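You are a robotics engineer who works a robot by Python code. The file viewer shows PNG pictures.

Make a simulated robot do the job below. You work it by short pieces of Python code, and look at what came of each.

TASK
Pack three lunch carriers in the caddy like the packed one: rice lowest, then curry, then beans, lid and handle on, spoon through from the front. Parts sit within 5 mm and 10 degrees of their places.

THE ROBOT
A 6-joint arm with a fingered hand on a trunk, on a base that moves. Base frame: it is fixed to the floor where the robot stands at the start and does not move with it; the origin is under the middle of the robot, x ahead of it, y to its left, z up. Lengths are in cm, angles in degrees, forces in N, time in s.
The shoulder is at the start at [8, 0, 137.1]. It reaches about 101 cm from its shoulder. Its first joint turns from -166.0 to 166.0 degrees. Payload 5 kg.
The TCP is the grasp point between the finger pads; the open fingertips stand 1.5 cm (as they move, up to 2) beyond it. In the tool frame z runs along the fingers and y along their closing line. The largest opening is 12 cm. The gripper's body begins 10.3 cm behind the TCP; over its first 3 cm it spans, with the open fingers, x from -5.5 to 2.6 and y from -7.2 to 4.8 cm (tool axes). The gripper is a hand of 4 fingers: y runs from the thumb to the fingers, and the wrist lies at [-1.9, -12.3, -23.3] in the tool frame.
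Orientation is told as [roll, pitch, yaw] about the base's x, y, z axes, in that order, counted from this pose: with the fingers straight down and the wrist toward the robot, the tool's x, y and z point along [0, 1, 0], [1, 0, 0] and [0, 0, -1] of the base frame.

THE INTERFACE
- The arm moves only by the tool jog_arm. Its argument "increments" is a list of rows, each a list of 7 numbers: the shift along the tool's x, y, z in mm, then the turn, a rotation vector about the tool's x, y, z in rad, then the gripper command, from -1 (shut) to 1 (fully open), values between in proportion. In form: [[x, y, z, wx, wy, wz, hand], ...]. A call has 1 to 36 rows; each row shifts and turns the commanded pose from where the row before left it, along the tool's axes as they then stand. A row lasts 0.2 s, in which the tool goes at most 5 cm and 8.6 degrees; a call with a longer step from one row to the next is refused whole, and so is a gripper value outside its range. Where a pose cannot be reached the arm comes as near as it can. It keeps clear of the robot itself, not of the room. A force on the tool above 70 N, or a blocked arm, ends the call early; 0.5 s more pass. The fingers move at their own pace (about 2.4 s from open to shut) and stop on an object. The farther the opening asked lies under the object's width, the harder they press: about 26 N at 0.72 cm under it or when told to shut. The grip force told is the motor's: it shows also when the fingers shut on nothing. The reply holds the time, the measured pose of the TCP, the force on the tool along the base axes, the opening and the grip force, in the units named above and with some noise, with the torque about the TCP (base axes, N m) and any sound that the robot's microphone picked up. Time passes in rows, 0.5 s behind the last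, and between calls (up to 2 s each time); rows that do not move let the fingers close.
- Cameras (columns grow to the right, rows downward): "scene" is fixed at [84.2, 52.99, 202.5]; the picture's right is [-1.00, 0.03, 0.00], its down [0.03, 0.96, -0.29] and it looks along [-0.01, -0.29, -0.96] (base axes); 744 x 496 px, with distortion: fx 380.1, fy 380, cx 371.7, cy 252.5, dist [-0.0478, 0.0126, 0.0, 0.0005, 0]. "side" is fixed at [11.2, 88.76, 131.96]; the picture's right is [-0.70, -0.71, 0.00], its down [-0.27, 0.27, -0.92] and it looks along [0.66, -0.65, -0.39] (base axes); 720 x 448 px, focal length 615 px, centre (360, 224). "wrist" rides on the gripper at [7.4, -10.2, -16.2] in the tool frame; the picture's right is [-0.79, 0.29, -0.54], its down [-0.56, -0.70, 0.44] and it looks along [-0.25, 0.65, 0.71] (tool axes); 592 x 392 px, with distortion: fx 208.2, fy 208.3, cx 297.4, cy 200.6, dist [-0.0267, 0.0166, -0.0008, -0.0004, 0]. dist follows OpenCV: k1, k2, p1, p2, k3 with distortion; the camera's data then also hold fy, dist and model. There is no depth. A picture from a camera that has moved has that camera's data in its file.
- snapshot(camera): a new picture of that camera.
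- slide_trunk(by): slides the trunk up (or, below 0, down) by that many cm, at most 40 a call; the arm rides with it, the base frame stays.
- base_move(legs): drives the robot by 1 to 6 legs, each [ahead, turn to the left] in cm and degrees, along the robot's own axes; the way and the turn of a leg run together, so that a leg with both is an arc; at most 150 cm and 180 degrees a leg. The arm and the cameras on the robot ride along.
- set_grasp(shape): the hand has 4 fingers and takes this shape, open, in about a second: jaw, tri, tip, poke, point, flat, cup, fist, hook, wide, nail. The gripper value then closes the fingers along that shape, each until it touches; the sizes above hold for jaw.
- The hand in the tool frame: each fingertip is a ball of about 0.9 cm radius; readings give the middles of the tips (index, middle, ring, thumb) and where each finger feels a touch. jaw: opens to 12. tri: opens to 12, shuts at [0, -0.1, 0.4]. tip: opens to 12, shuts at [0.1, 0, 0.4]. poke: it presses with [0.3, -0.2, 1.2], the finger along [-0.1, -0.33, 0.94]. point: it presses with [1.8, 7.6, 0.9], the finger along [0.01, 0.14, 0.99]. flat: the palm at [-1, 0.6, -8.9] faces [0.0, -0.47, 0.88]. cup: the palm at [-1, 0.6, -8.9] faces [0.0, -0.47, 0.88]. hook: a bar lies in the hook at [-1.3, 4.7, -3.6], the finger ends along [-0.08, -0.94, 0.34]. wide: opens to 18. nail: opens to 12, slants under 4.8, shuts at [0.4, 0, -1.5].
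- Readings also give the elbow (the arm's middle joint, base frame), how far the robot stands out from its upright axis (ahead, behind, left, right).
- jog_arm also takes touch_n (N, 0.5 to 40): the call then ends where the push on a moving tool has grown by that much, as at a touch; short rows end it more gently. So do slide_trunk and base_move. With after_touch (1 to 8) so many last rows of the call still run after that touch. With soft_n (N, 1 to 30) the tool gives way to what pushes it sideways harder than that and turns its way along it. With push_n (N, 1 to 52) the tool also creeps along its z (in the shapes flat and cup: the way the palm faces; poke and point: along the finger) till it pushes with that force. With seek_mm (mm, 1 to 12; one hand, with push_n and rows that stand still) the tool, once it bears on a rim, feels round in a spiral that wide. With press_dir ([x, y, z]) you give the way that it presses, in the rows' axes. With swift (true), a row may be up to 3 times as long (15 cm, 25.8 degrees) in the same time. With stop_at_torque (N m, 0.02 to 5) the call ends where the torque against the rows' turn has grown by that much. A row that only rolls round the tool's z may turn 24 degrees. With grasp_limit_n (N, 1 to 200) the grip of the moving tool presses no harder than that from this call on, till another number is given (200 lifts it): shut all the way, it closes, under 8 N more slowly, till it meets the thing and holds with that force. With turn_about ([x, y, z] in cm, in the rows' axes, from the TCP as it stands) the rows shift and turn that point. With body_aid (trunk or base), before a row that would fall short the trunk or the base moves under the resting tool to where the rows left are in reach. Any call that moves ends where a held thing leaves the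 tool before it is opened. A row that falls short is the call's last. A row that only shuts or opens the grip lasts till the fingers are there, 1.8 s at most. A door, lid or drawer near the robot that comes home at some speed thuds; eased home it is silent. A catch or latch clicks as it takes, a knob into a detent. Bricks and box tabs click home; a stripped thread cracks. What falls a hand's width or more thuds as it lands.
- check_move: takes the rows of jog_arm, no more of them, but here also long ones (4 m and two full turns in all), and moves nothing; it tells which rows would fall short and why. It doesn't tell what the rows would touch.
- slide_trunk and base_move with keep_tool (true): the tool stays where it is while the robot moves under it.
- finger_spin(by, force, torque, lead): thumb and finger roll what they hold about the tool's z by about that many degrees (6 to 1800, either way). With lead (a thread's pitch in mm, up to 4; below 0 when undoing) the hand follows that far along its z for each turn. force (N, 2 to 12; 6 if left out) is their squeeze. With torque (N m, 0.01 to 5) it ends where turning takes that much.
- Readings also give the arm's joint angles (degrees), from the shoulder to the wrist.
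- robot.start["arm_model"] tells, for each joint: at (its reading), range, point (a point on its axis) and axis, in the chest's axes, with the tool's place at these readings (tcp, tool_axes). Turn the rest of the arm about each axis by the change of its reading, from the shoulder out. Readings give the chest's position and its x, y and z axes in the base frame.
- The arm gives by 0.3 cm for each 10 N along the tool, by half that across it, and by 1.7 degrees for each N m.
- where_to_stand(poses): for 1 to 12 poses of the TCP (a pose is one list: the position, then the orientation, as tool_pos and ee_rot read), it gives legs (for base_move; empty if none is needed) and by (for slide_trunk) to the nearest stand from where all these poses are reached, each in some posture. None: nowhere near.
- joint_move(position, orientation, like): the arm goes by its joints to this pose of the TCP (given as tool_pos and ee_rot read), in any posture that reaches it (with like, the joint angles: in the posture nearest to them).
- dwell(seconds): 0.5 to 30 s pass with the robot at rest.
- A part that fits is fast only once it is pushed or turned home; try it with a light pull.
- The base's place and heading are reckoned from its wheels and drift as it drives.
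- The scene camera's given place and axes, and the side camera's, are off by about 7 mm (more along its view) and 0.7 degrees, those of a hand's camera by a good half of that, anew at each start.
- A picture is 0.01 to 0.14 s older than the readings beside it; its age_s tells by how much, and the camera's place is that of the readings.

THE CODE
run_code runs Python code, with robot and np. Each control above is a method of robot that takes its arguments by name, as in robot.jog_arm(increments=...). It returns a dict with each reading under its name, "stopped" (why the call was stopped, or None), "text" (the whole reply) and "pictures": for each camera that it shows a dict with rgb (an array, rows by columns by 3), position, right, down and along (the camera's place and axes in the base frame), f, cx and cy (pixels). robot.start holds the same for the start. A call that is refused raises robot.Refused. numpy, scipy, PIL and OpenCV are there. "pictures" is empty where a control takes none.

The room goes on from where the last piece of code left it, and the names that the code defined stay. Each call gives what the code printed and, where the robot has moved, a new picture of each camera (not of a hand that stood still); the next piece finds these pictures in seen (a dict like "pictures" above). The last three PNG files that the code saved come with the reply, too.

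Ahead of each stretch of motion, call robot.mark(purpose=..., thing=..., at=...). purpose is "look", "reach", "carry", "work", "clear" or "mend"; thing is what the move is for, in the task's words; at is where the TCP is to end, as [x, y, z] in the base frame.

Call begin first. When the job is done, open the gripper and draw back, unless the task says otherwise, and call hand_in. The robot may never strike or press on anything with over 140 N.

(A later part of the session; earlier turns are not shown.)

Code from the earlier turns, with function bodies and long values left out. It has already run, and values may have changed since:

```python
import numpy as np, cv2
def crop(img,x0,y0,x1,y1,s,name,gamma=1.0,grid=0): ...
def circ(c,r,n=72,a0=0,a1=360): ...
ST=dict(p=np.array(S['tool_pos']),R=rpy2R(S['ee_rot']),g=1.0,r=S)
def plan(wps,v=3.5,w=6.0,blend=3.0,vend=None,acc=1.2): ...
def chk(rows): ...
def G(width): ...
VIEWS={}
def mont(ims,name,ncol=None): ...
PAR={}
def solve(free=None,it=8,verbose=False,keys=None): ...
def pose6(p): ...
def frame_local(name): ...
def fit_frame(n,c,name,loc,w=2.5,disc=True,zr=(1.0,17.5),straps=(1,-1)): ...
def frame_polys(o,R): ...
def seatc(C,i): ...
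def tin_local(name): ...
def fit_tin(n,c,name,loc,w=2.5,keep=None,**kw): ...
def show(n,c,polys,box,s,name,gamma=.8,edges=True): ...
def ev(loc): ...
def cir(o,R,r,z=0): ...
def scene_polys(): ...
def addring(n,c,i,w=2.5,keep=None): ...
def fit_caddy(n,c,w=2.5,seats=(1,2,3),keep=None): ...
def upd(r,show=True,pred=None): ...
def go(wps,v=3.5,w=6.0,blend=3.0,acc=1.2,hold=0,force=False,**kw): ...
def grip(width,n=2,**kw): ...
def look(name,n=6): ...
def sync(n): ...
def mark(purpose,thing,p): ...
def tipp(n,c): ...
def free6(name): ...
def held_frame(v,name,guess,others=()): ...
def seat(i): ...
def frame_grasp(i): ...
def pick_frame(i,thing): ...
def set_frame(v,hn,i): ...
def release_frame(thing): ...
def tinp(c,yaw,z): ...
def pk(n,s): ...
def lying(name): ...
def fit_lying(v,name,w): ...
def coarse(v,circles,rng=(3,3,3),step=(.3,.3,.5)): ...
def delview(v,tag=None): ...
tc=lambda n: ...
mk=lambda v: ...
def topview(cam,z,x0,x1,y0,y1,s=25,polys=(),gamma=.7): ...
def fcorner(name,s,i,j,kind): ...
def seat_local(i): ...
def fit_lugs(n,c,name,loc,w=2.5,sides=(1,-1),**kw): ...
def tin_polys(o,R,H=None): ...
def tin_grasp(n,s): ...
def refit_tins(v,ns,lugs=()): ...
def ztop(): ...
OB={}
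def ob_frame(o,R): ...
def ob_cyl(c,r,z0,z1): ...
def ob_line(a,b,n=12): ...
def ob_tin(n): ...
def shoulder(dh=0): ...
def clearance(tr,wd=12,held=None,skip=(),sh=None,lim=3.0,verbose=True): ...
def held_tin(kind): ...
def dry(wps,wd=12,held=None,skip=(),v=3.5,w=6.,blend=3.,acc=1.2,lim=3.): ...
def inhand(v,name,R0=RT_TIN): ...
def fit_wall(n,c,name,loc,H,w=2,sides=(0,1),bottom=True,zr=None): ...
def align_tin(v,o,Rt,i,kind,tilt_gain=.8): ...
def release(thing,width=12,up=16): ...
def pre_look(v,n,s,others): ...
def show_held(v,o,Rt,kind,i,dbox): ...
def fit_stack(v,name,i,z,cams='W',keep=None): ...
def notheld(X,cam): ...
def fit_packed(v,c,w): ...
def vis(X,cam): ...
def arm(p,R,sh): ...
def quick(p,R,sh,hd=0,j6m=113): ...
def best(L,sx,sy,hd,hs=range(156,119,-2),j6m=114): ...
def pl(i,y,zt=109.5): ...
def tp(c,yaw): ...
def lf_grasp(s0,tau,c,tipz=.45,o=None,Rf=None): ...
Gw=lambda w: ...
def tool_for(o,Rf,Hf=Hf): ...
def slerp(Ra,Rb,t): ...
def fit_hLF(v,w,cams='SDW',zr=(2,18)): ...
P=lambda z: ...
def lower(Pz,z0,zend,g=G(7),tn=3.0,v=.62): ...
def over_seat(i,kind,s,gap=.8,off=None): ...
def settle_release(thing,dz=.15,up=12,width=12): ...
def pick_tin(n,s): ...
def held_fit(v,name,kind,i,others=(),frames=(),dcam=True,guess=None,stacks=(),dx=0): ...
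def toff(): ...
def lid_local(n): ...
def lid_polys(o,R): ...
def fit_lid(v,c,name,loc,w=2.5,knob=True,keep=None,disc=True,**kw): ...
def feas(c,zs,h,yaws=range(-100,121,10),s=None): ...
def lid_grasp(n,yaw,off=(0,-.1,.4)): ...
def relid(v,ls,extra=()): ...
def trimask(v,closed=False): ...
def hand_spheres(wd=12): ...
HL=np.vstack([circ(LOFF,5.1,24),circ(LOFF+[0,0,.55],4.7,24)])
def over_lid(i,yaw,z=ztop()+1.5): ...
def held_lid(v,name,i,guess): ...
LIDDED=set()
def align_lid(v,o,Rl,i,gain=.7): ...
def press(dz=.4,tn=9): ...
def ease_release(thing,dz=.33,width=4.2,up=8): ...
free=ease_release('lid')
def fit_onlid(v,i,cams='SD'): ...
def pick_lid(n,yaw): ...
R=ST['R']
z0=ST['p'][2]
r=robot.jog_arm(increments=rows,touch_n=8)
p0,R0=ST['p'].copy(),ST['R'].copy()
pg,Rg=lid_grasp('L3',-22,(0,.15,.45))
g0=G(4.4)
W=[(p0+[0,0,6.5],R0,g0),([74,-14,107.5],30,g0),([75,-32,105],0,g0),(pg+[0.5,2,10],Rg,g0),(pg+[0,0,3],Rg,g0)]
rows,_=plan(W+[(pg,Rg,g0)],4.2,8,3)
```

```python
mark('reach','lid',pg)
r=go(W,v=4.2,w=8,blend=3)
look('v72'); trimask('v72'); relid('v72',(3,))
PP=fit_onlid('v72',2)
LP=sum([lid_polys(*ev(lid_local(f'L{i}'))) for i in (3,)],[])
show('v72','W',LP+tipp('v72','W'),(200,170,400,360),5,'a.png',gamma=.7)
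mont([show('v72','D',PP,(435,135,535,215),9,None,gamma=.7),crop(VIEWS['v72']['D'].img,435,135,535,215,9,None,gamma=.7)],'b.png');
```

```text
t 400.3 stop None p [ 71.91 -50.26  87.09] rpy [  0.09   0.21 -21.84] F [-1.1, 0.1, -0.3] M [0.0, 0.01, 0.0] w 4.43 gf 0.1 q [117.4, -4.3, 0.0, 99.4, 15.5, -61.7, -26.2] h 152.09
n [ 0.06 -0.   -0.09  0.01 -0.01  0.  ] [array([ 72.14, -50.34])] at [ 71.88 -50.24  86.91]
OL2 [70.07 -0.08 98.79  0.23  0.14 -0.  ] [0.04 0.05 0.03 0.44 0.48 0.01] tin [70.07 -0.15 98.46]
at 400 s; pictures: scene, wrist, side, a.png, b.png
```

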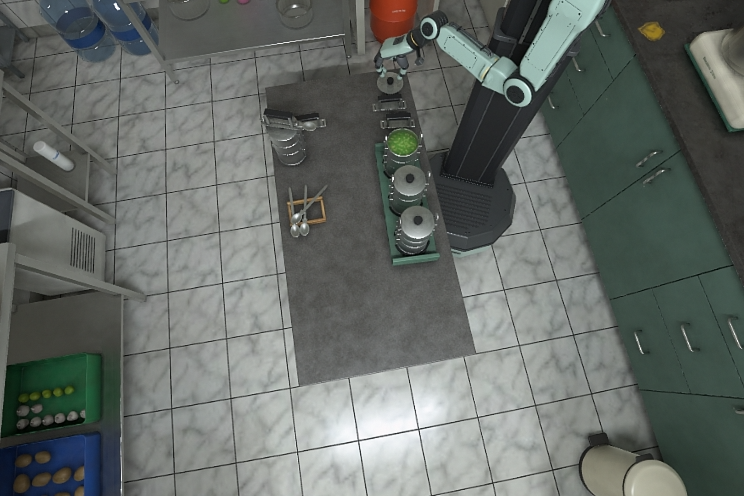

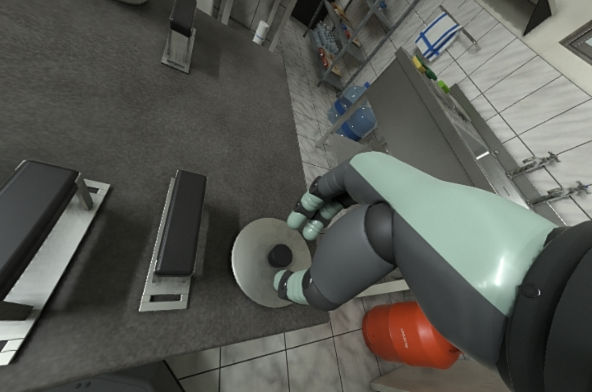

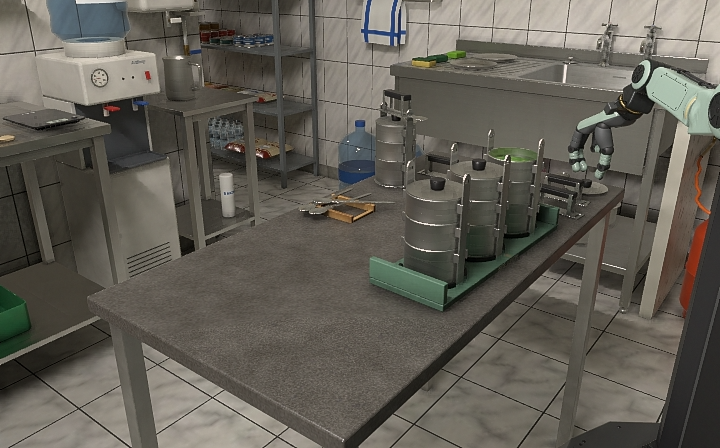

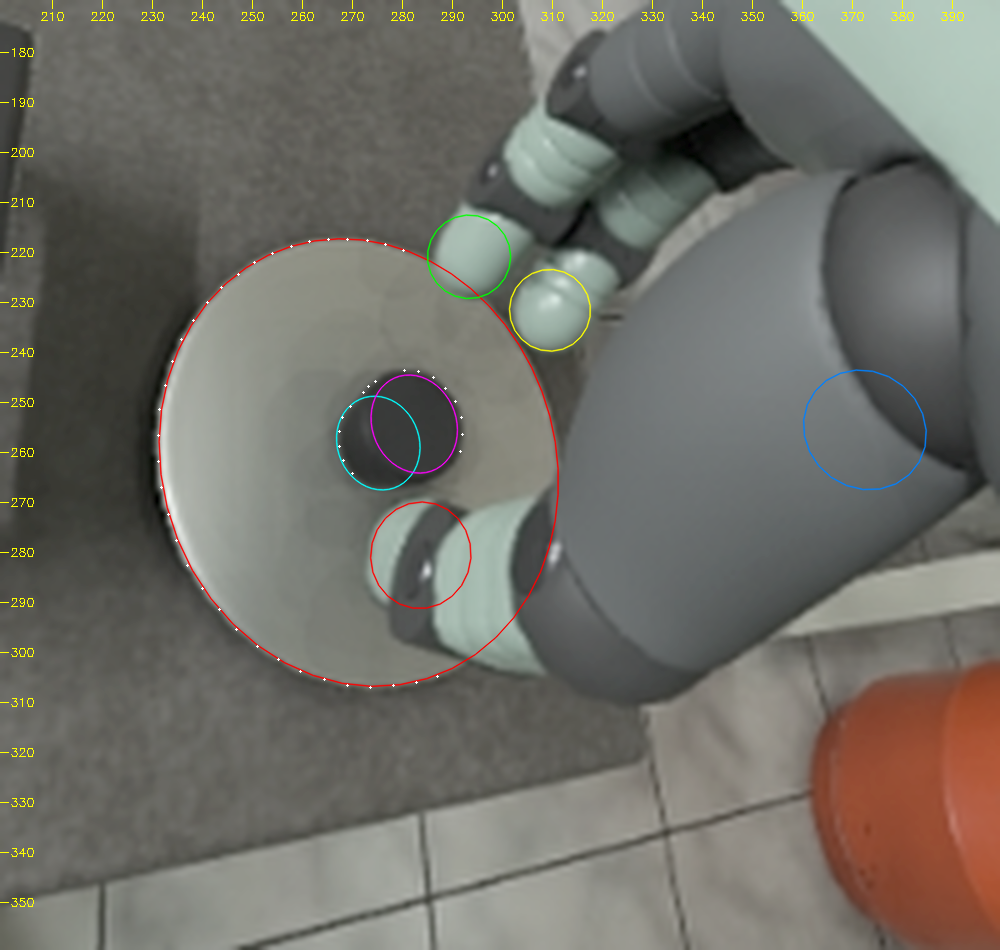

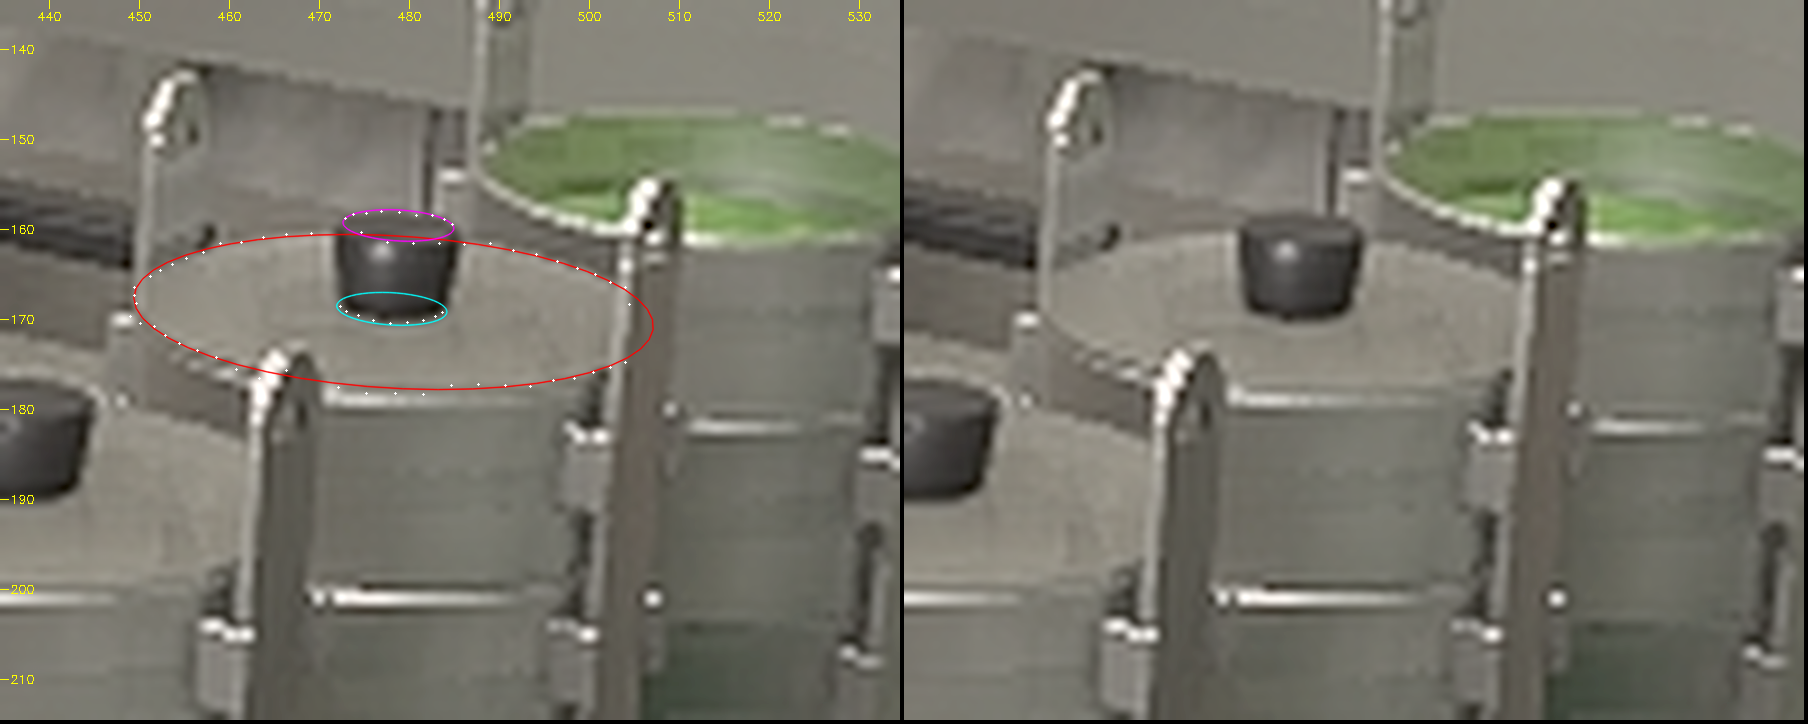

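```python
pick_lid('L3',-22); OB.pop('lids')
look('v73')
LOFF=np.array([0,.13,1.7])
ps,Rs=over_lid(1,52); p0=ST['p'].copy(); print(ps)
W=[(p0+[0,0,8],None,None),([73,-42,100],0,None),([73,-28,107.5],28,None),(ps+[0,-1,1.5],Rs,None),(ps,Rs,None)]
tr=dry(W,2,HL,v=3.8,w=7,acc=.8,blend=3)
clearance([(np.r_[ps[:2],100.4],Rs)],4.4,None,lim=3);
```

```text
t 402.0 stop None p [ 72.06 -50.31  84.14] rpy [ -0.07  -0.12 -22.11] F [1.5, 0.0, 0.0] M [0.02, -0.04, -0.04] w 4.43 gf 0.1 q [117.1, -4.1, 0.0, 94.3, 15.8, -56.1, -27.0] h 152.09
    touch: [-, -, -, [0.39, -3.68, 1.5]]
t 404.1 stop None p [ 72.03 -50.27  84.29] rpy [ -0.14  -0.27 -22.21] F [0.6, -0.4, 0.1] M [-0.01, -0.01, 0.01] w 1.67 gf 14.2 q [117.1, -4.3, 0.0, 94.7, 15.8, -56.2, -27.0] h 152.09
    mean force: [0.01, 0.07, 0.21] | touch: [[0.79, 1.25, 0.37], [-0.72, 1.01, 0.35], -, [0.23, -1.15, 0.37]]
[[1.19, 1.79, 0.53], [-1.15, 1.55, 0.33], [-3.29, -0.75, -7.49], [0.05, -1.73, 0.31]]
[ 70.94 -13.49 105.86]
rows 19 j6 max 106 (row 14) reach max 56.2 al min 1 | {('tip', 'table'): (1.4, 0), ('held', 'table'): (0.6, 0), ('held', 'G1'): (1.1, 18)}
   every row is in reach
rows 1 j6 max 94 (row 0) reach max 41.3 al min -3 | {('tip', 'G1'): (1.8, 0), ('fing', 'G1'): (1.4, 0), ('ring', 'G1'): (2.0, 0), ('thumb', 'G1'): (2.0, 0), ('tip', 'S1'): (0.5, 0), ('fing', 'S1'): (2.3, 0), ('thumb', 'S1'): (2.7, 0)}
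at 404 s; pictures: scene, wrist, side
```

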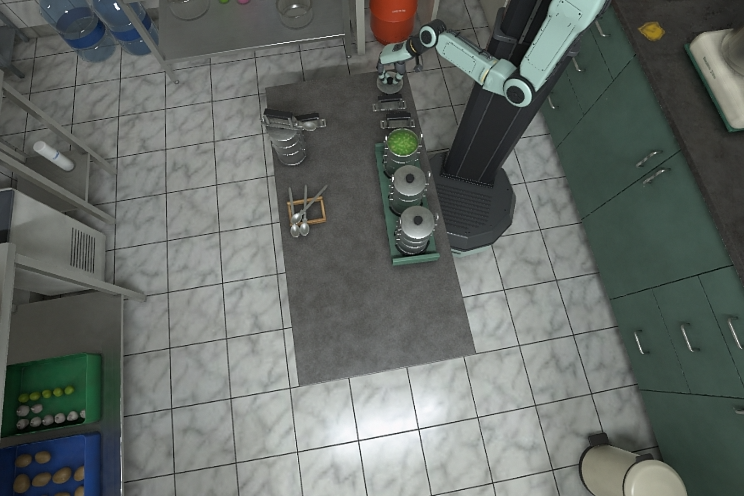

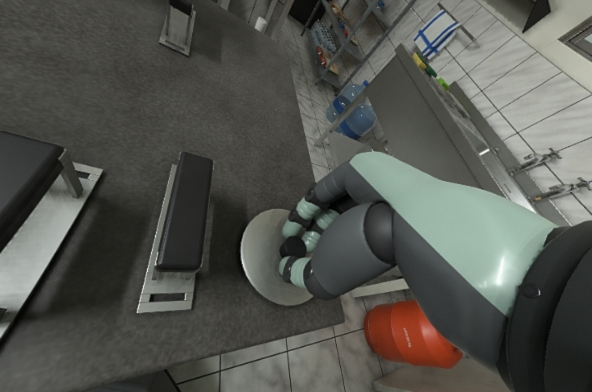

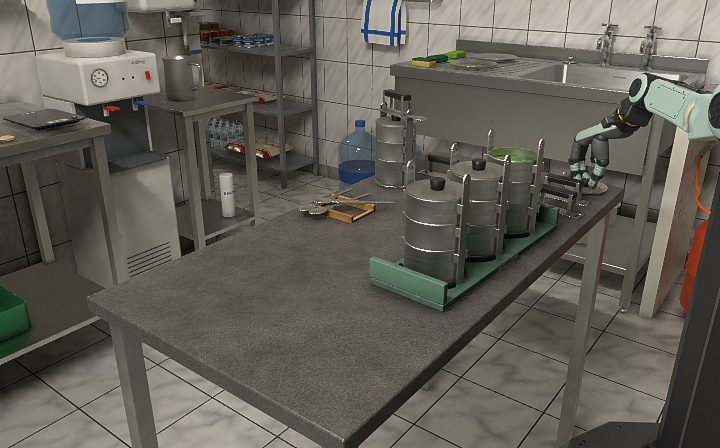

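```python
old=PAR['sB1'].copy()
for w in (2,1.3):
    for c in 'SD': fit_tin('v73',c,'sB1',(['sB1'],lambda a:(a,np.eye(3))),w)
    solve(['sB1'],it=3)
print(old,PAR['sB1'])
mark('carry','lid',np.r_[ps[:2],100.4])
r=go(W,v=3.8,w=7,acc=.8,blend=3,hold=2); print(r['fingertips'])
look('v74'); o,Rl=held_lid('v74','hL3',1,np.r_[0,.15,1.72,0,0,0])
for w in (2,1.3):
    fit_lid('v74','W','OL2',(['OL2'],lambda p:pose6(p)),w); fit_lid('v74','W','OL3',(['OL3'],lambda p:pose6(p)),w); solve(['n_v74','hL3'],it=3)
o,Rl=ev(inhand('v74','hL3')); print(o,PAR['n_v74'],PAR['hL3'])
PP=lid_polys(o,Rl)+[circ(PAR['sB1'],5.08,49,0,367.5)]+frame_polys(*ev(seat_local(1)))
show('v74','W',PP,(190,180,350,340),7,'a.png',gamma=.7); show('v74','D',PP,(465,80,565,180),10,'b.png',gamma=.7);
```

```text
[ 71.02 -13.39  98.44] [ 71.05 -13.42  98.44]
t 408.5 stop None p [ 70.97 -13.59 105.88] rpy [ 0.06 -0.11 51.8 ] F [-0.3, -0.2, -0.9] M [-0.01, 0.0, -0.03] w 1.56 gf 13.5 q [75.8, -4.2, 0.0, 132.3, 30.4, -102.5, -41.0] h 152.09
    mean force: [0.03, -0.07, -0.46] | touch: [[0.85, 1.34, 0.51], [-0.59, 1.08, 0.34], -, [0.2, -1.18, 0.28]]
[[1.19, 1.71, 0.5], [-1.1, 1.51, 0.46], [-3.33, -0.55, -7.78], [0.05, -1.73, 0.31]]
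in hand [ 0.03  0.21  1.71  0.65 -2.23 -0.  ] [0.02 0.03 0.06 0.53 0.49 0.01] n [-0.02  0.    0.03 -0.03  0.02  0.05]
lid [ 71.08 -13.5  104.22] [  0.47   2.11 141.66] tin [ 71.05 -13.42  98.44] frame [ 71.14 -13.57   4.46]
[ 71.15 -13.47 104.24] [ 0.04  0.02  0.1   0.03 -0.01 -0.02] [ 0.02  0.22  1.77  0.8  -2.12 -0.  ]
at 409 s; pictures: scene, wrist, side, a.png, b.png
```

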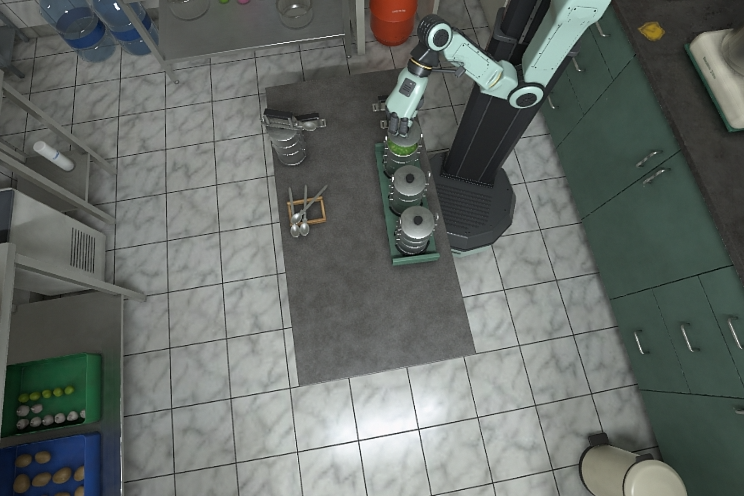

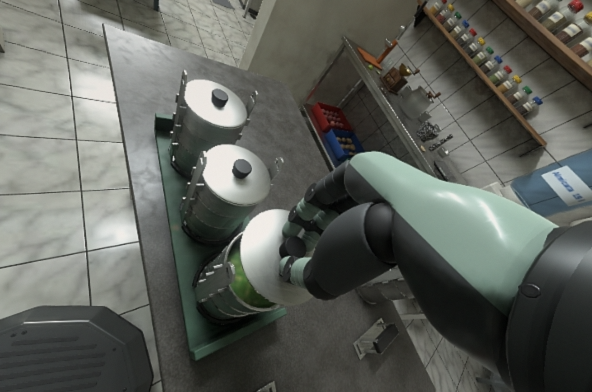

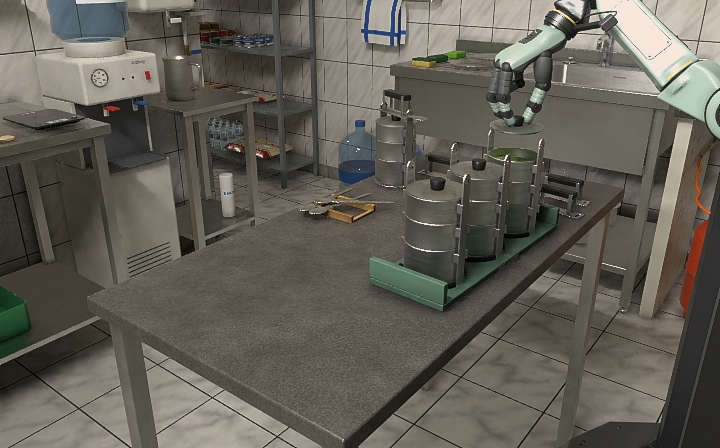

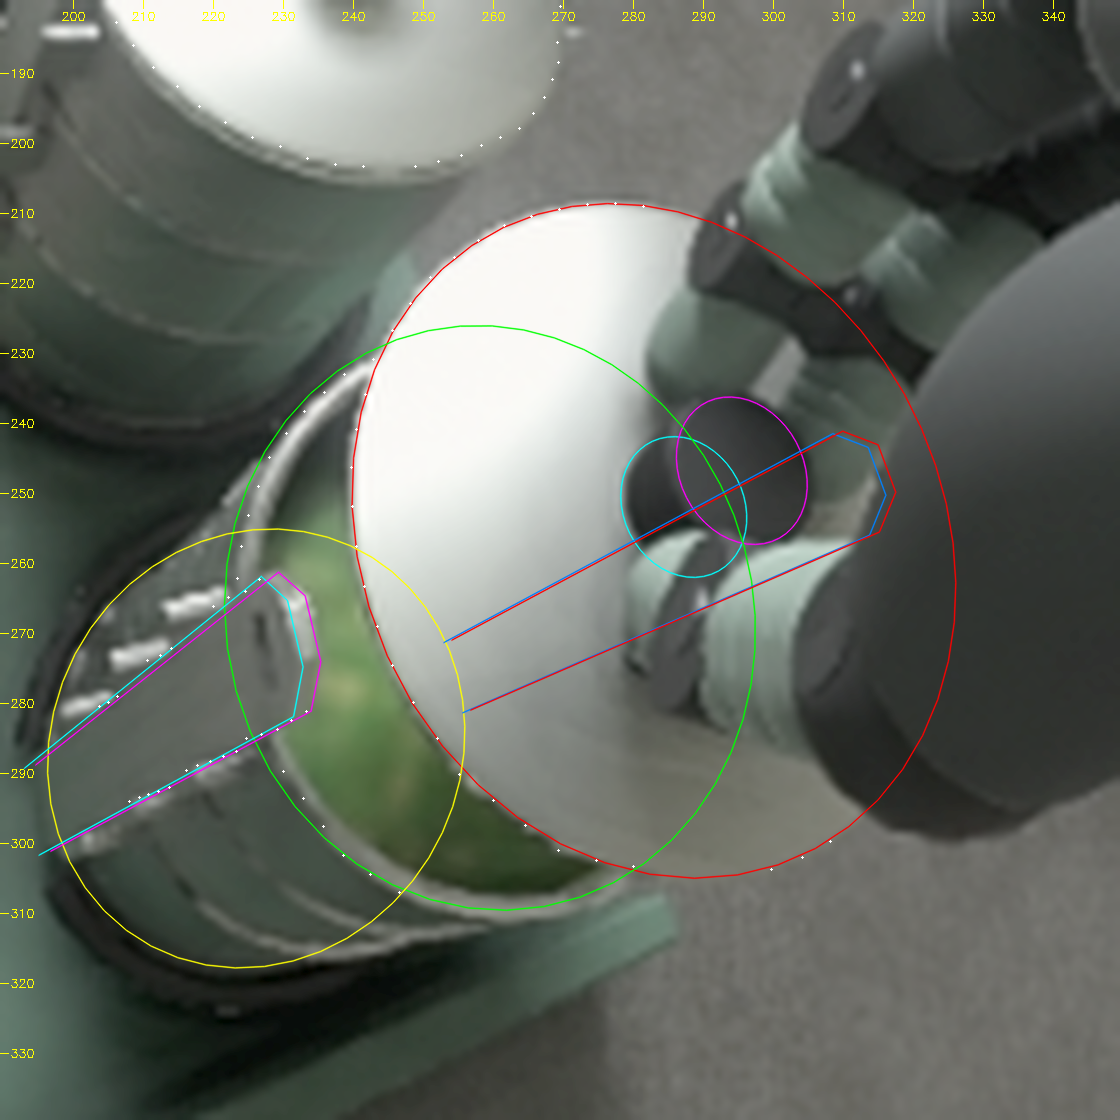

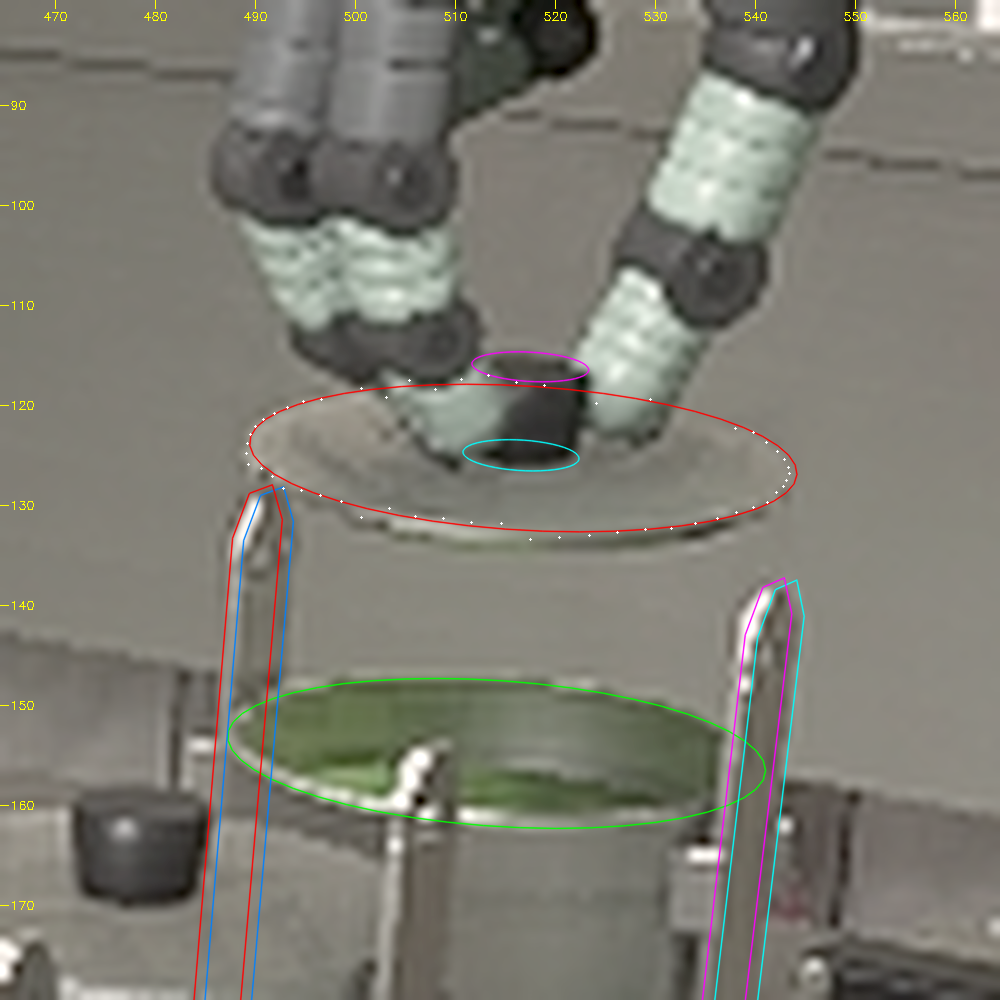

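```python
Pz=align_lid('v74',o-[.04,0,0],Rl,1,.55); print(Pz(o[2])[0]-ST['p'])
z=lower(Pz,o[2]-.05,97.9,g=ST['g'],tn=3.0,v=.5); print(ST['r']['fingertips'])
if z<98.95:
    mark('work','lid',ST['p']-[0,0,.2]); r=press(.45,7)
look('v75')
crop(VIEWS['v75']['W'].img,210,195,330,320,8,'a.png',gamma=.7,grid=10); crop(VIEWS['v75']['D'].img,465,110,565,190,10,'b.png',gamma=.7,grid=10);
```

```text
[-0.02 -0.02 -0.  ]
t 411.5 stop stopped in row 12: the force on the tool changed by as much as was asked; the commanded pose now lies on the row's line, as far along as the tool got p [ 71.18 -13.51 100.69] rpy [ 1.34 -0.41 51.76] F [-0.7, -0.6, -0.3] M [0.0, -0.03, 0.01] w 1.64 gf 14.4 q [76.2, -7.3, 0.0, 125.4, 30.7, -94.7, -45.6] h 152.08
    touch: [[0.75, 1.34, 0.47], [-0.69, 1.04, 0.27], -, [0.17, -1.19, 0.34]] | stopped in row 12: the force on the tool changed by as much as was asked; the commanded pose now lies on the row's line, as far along as the tool got
rim z 98.93113550593905
[[1.13, 1.69, 0.5], [-1.19, 1.35, 0.4], [-3.33, -0.55, -7.78], [0.05, -1.73, 0.31]]
t 412.8 stop None p [ 71.1  -13.51 100.4 ] rpy [ 1.21 -0.23 51.64] F [0.7, -1.7, 6.5] M [-0.13, 0.1, -0.08] w 1.64 gf 13.5 q [76.0, -7.4, 0.0, 125.2, 30.4, -94.3, -45.7] h 152.1
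    touch: [[0.62, 1.31, 0.47], [-0.79, 1.08, 0.49], -, [0.21, -1.57, 0.67]]
   sank 0.29 [[1.13, 1.69, 0.5], [-1.05, 1.5, 0.4], [-3.33, -0.55, -7.78], [0.05, -1.73, 0.31]]
at 413 s; pictures: scene, wrist, side, a.png, b.png
```

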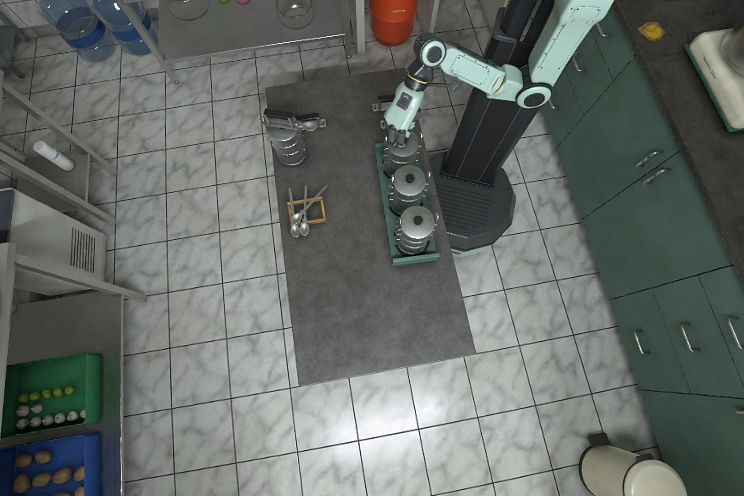

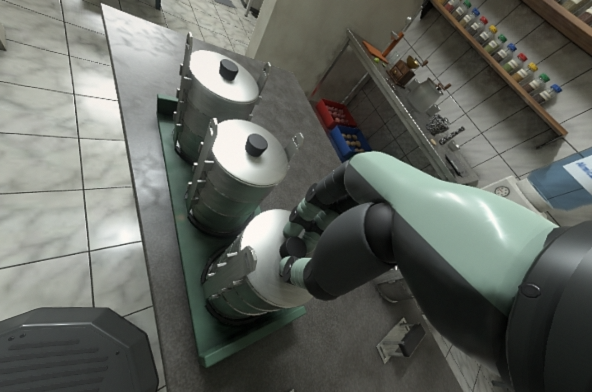

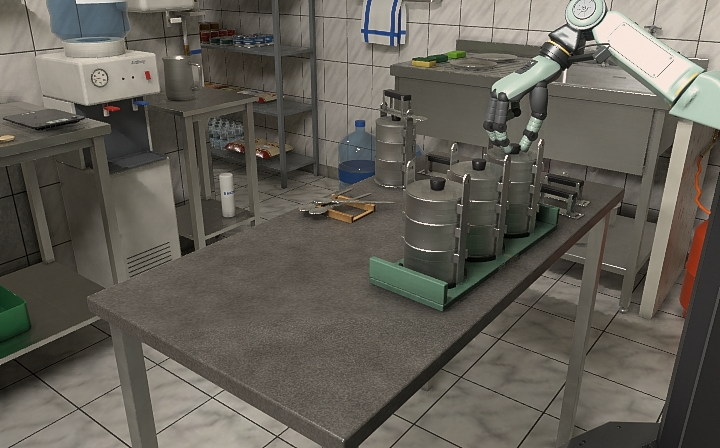

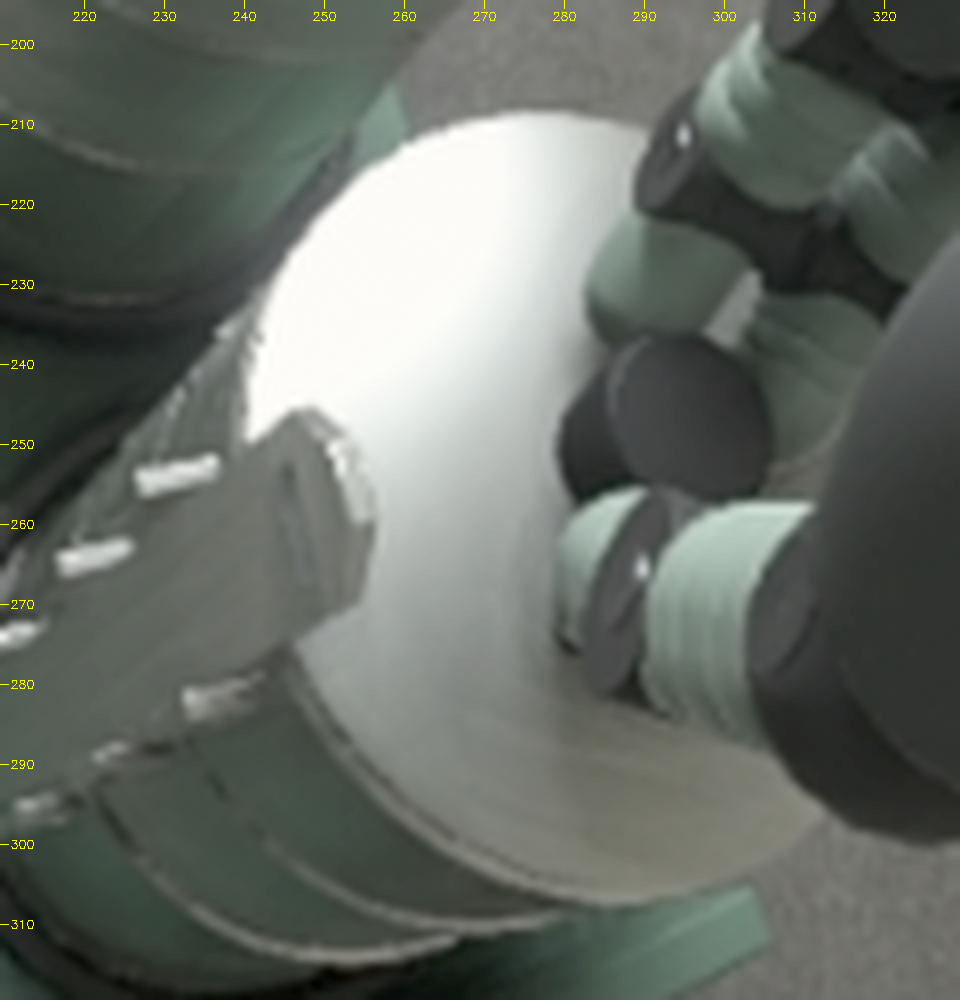

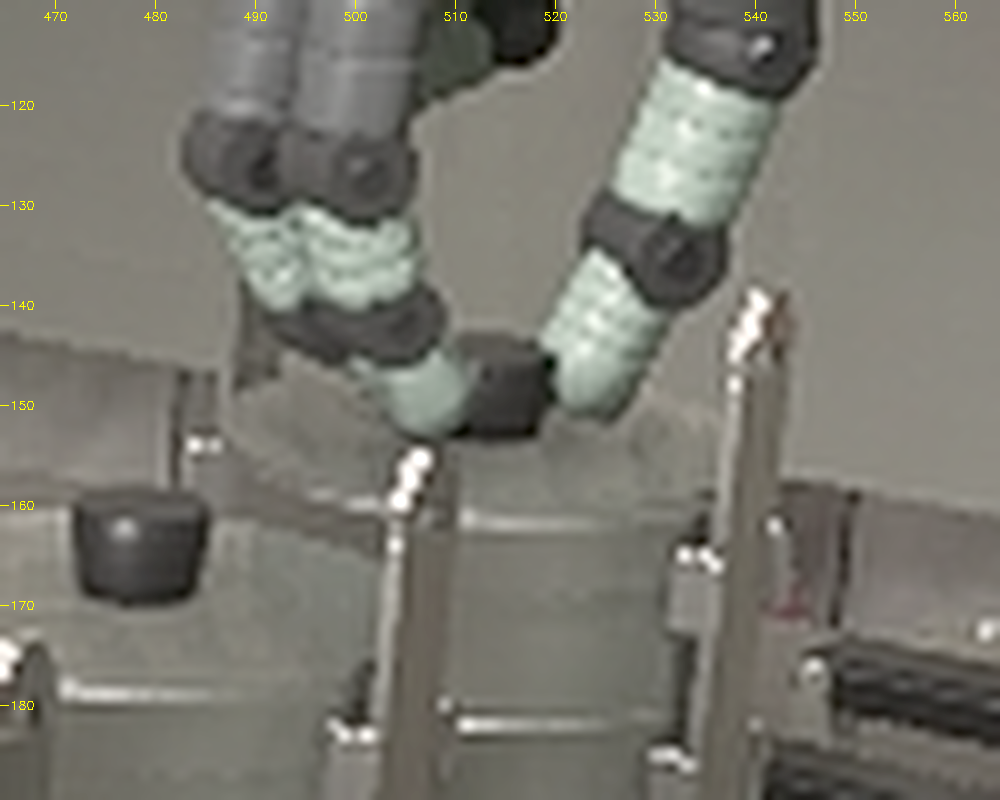

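```python
free=ease_release('lid',.38,4.4)
LIDDED.add(1); OB['S1']=np.vstack([ob_cyl(PAR['G1'],5.1,83.5,98.7),ob_cyl(PAR['G1'],1.2,98.7,100.4)])
look('v76')
crop(VIEWS['v72']['W'].img,0,150,230,375,5,'a.png',gamma=.7,grid=10)
crop(VIEWS['v51']['W'].img,190,115,280,220,11,'b.png',gamma=.7,grid=10)
crop(VIEWS['v67']['W'].img,0,280,210,392,6,'c.png',gamma=.7,grid=10);
```

```text
t 414.8 stop None p [ 70.98 -13.53 100.64] rpy [ 1.29 -0.44 51.63] F [0.4, -0.6, -0.9] M [-0.02, -0.06, -0.01] w 4.38 gf 0.0 q [76.2, -7.5, 0.0, 125.5, 30.7, -94.6, -45.7] h 152.09
    mean force: [-0.05, -0.24, -0.37]
   free True [[1.12, 3.08, 0.51], [-1.15, 3.13, 0.56], [-3.31, -0.78, -6.68], [-0.02, -3.2, 0.29]]
at 415 s; pictures: scene, wrist, side, a.png, b.png, c.png
```

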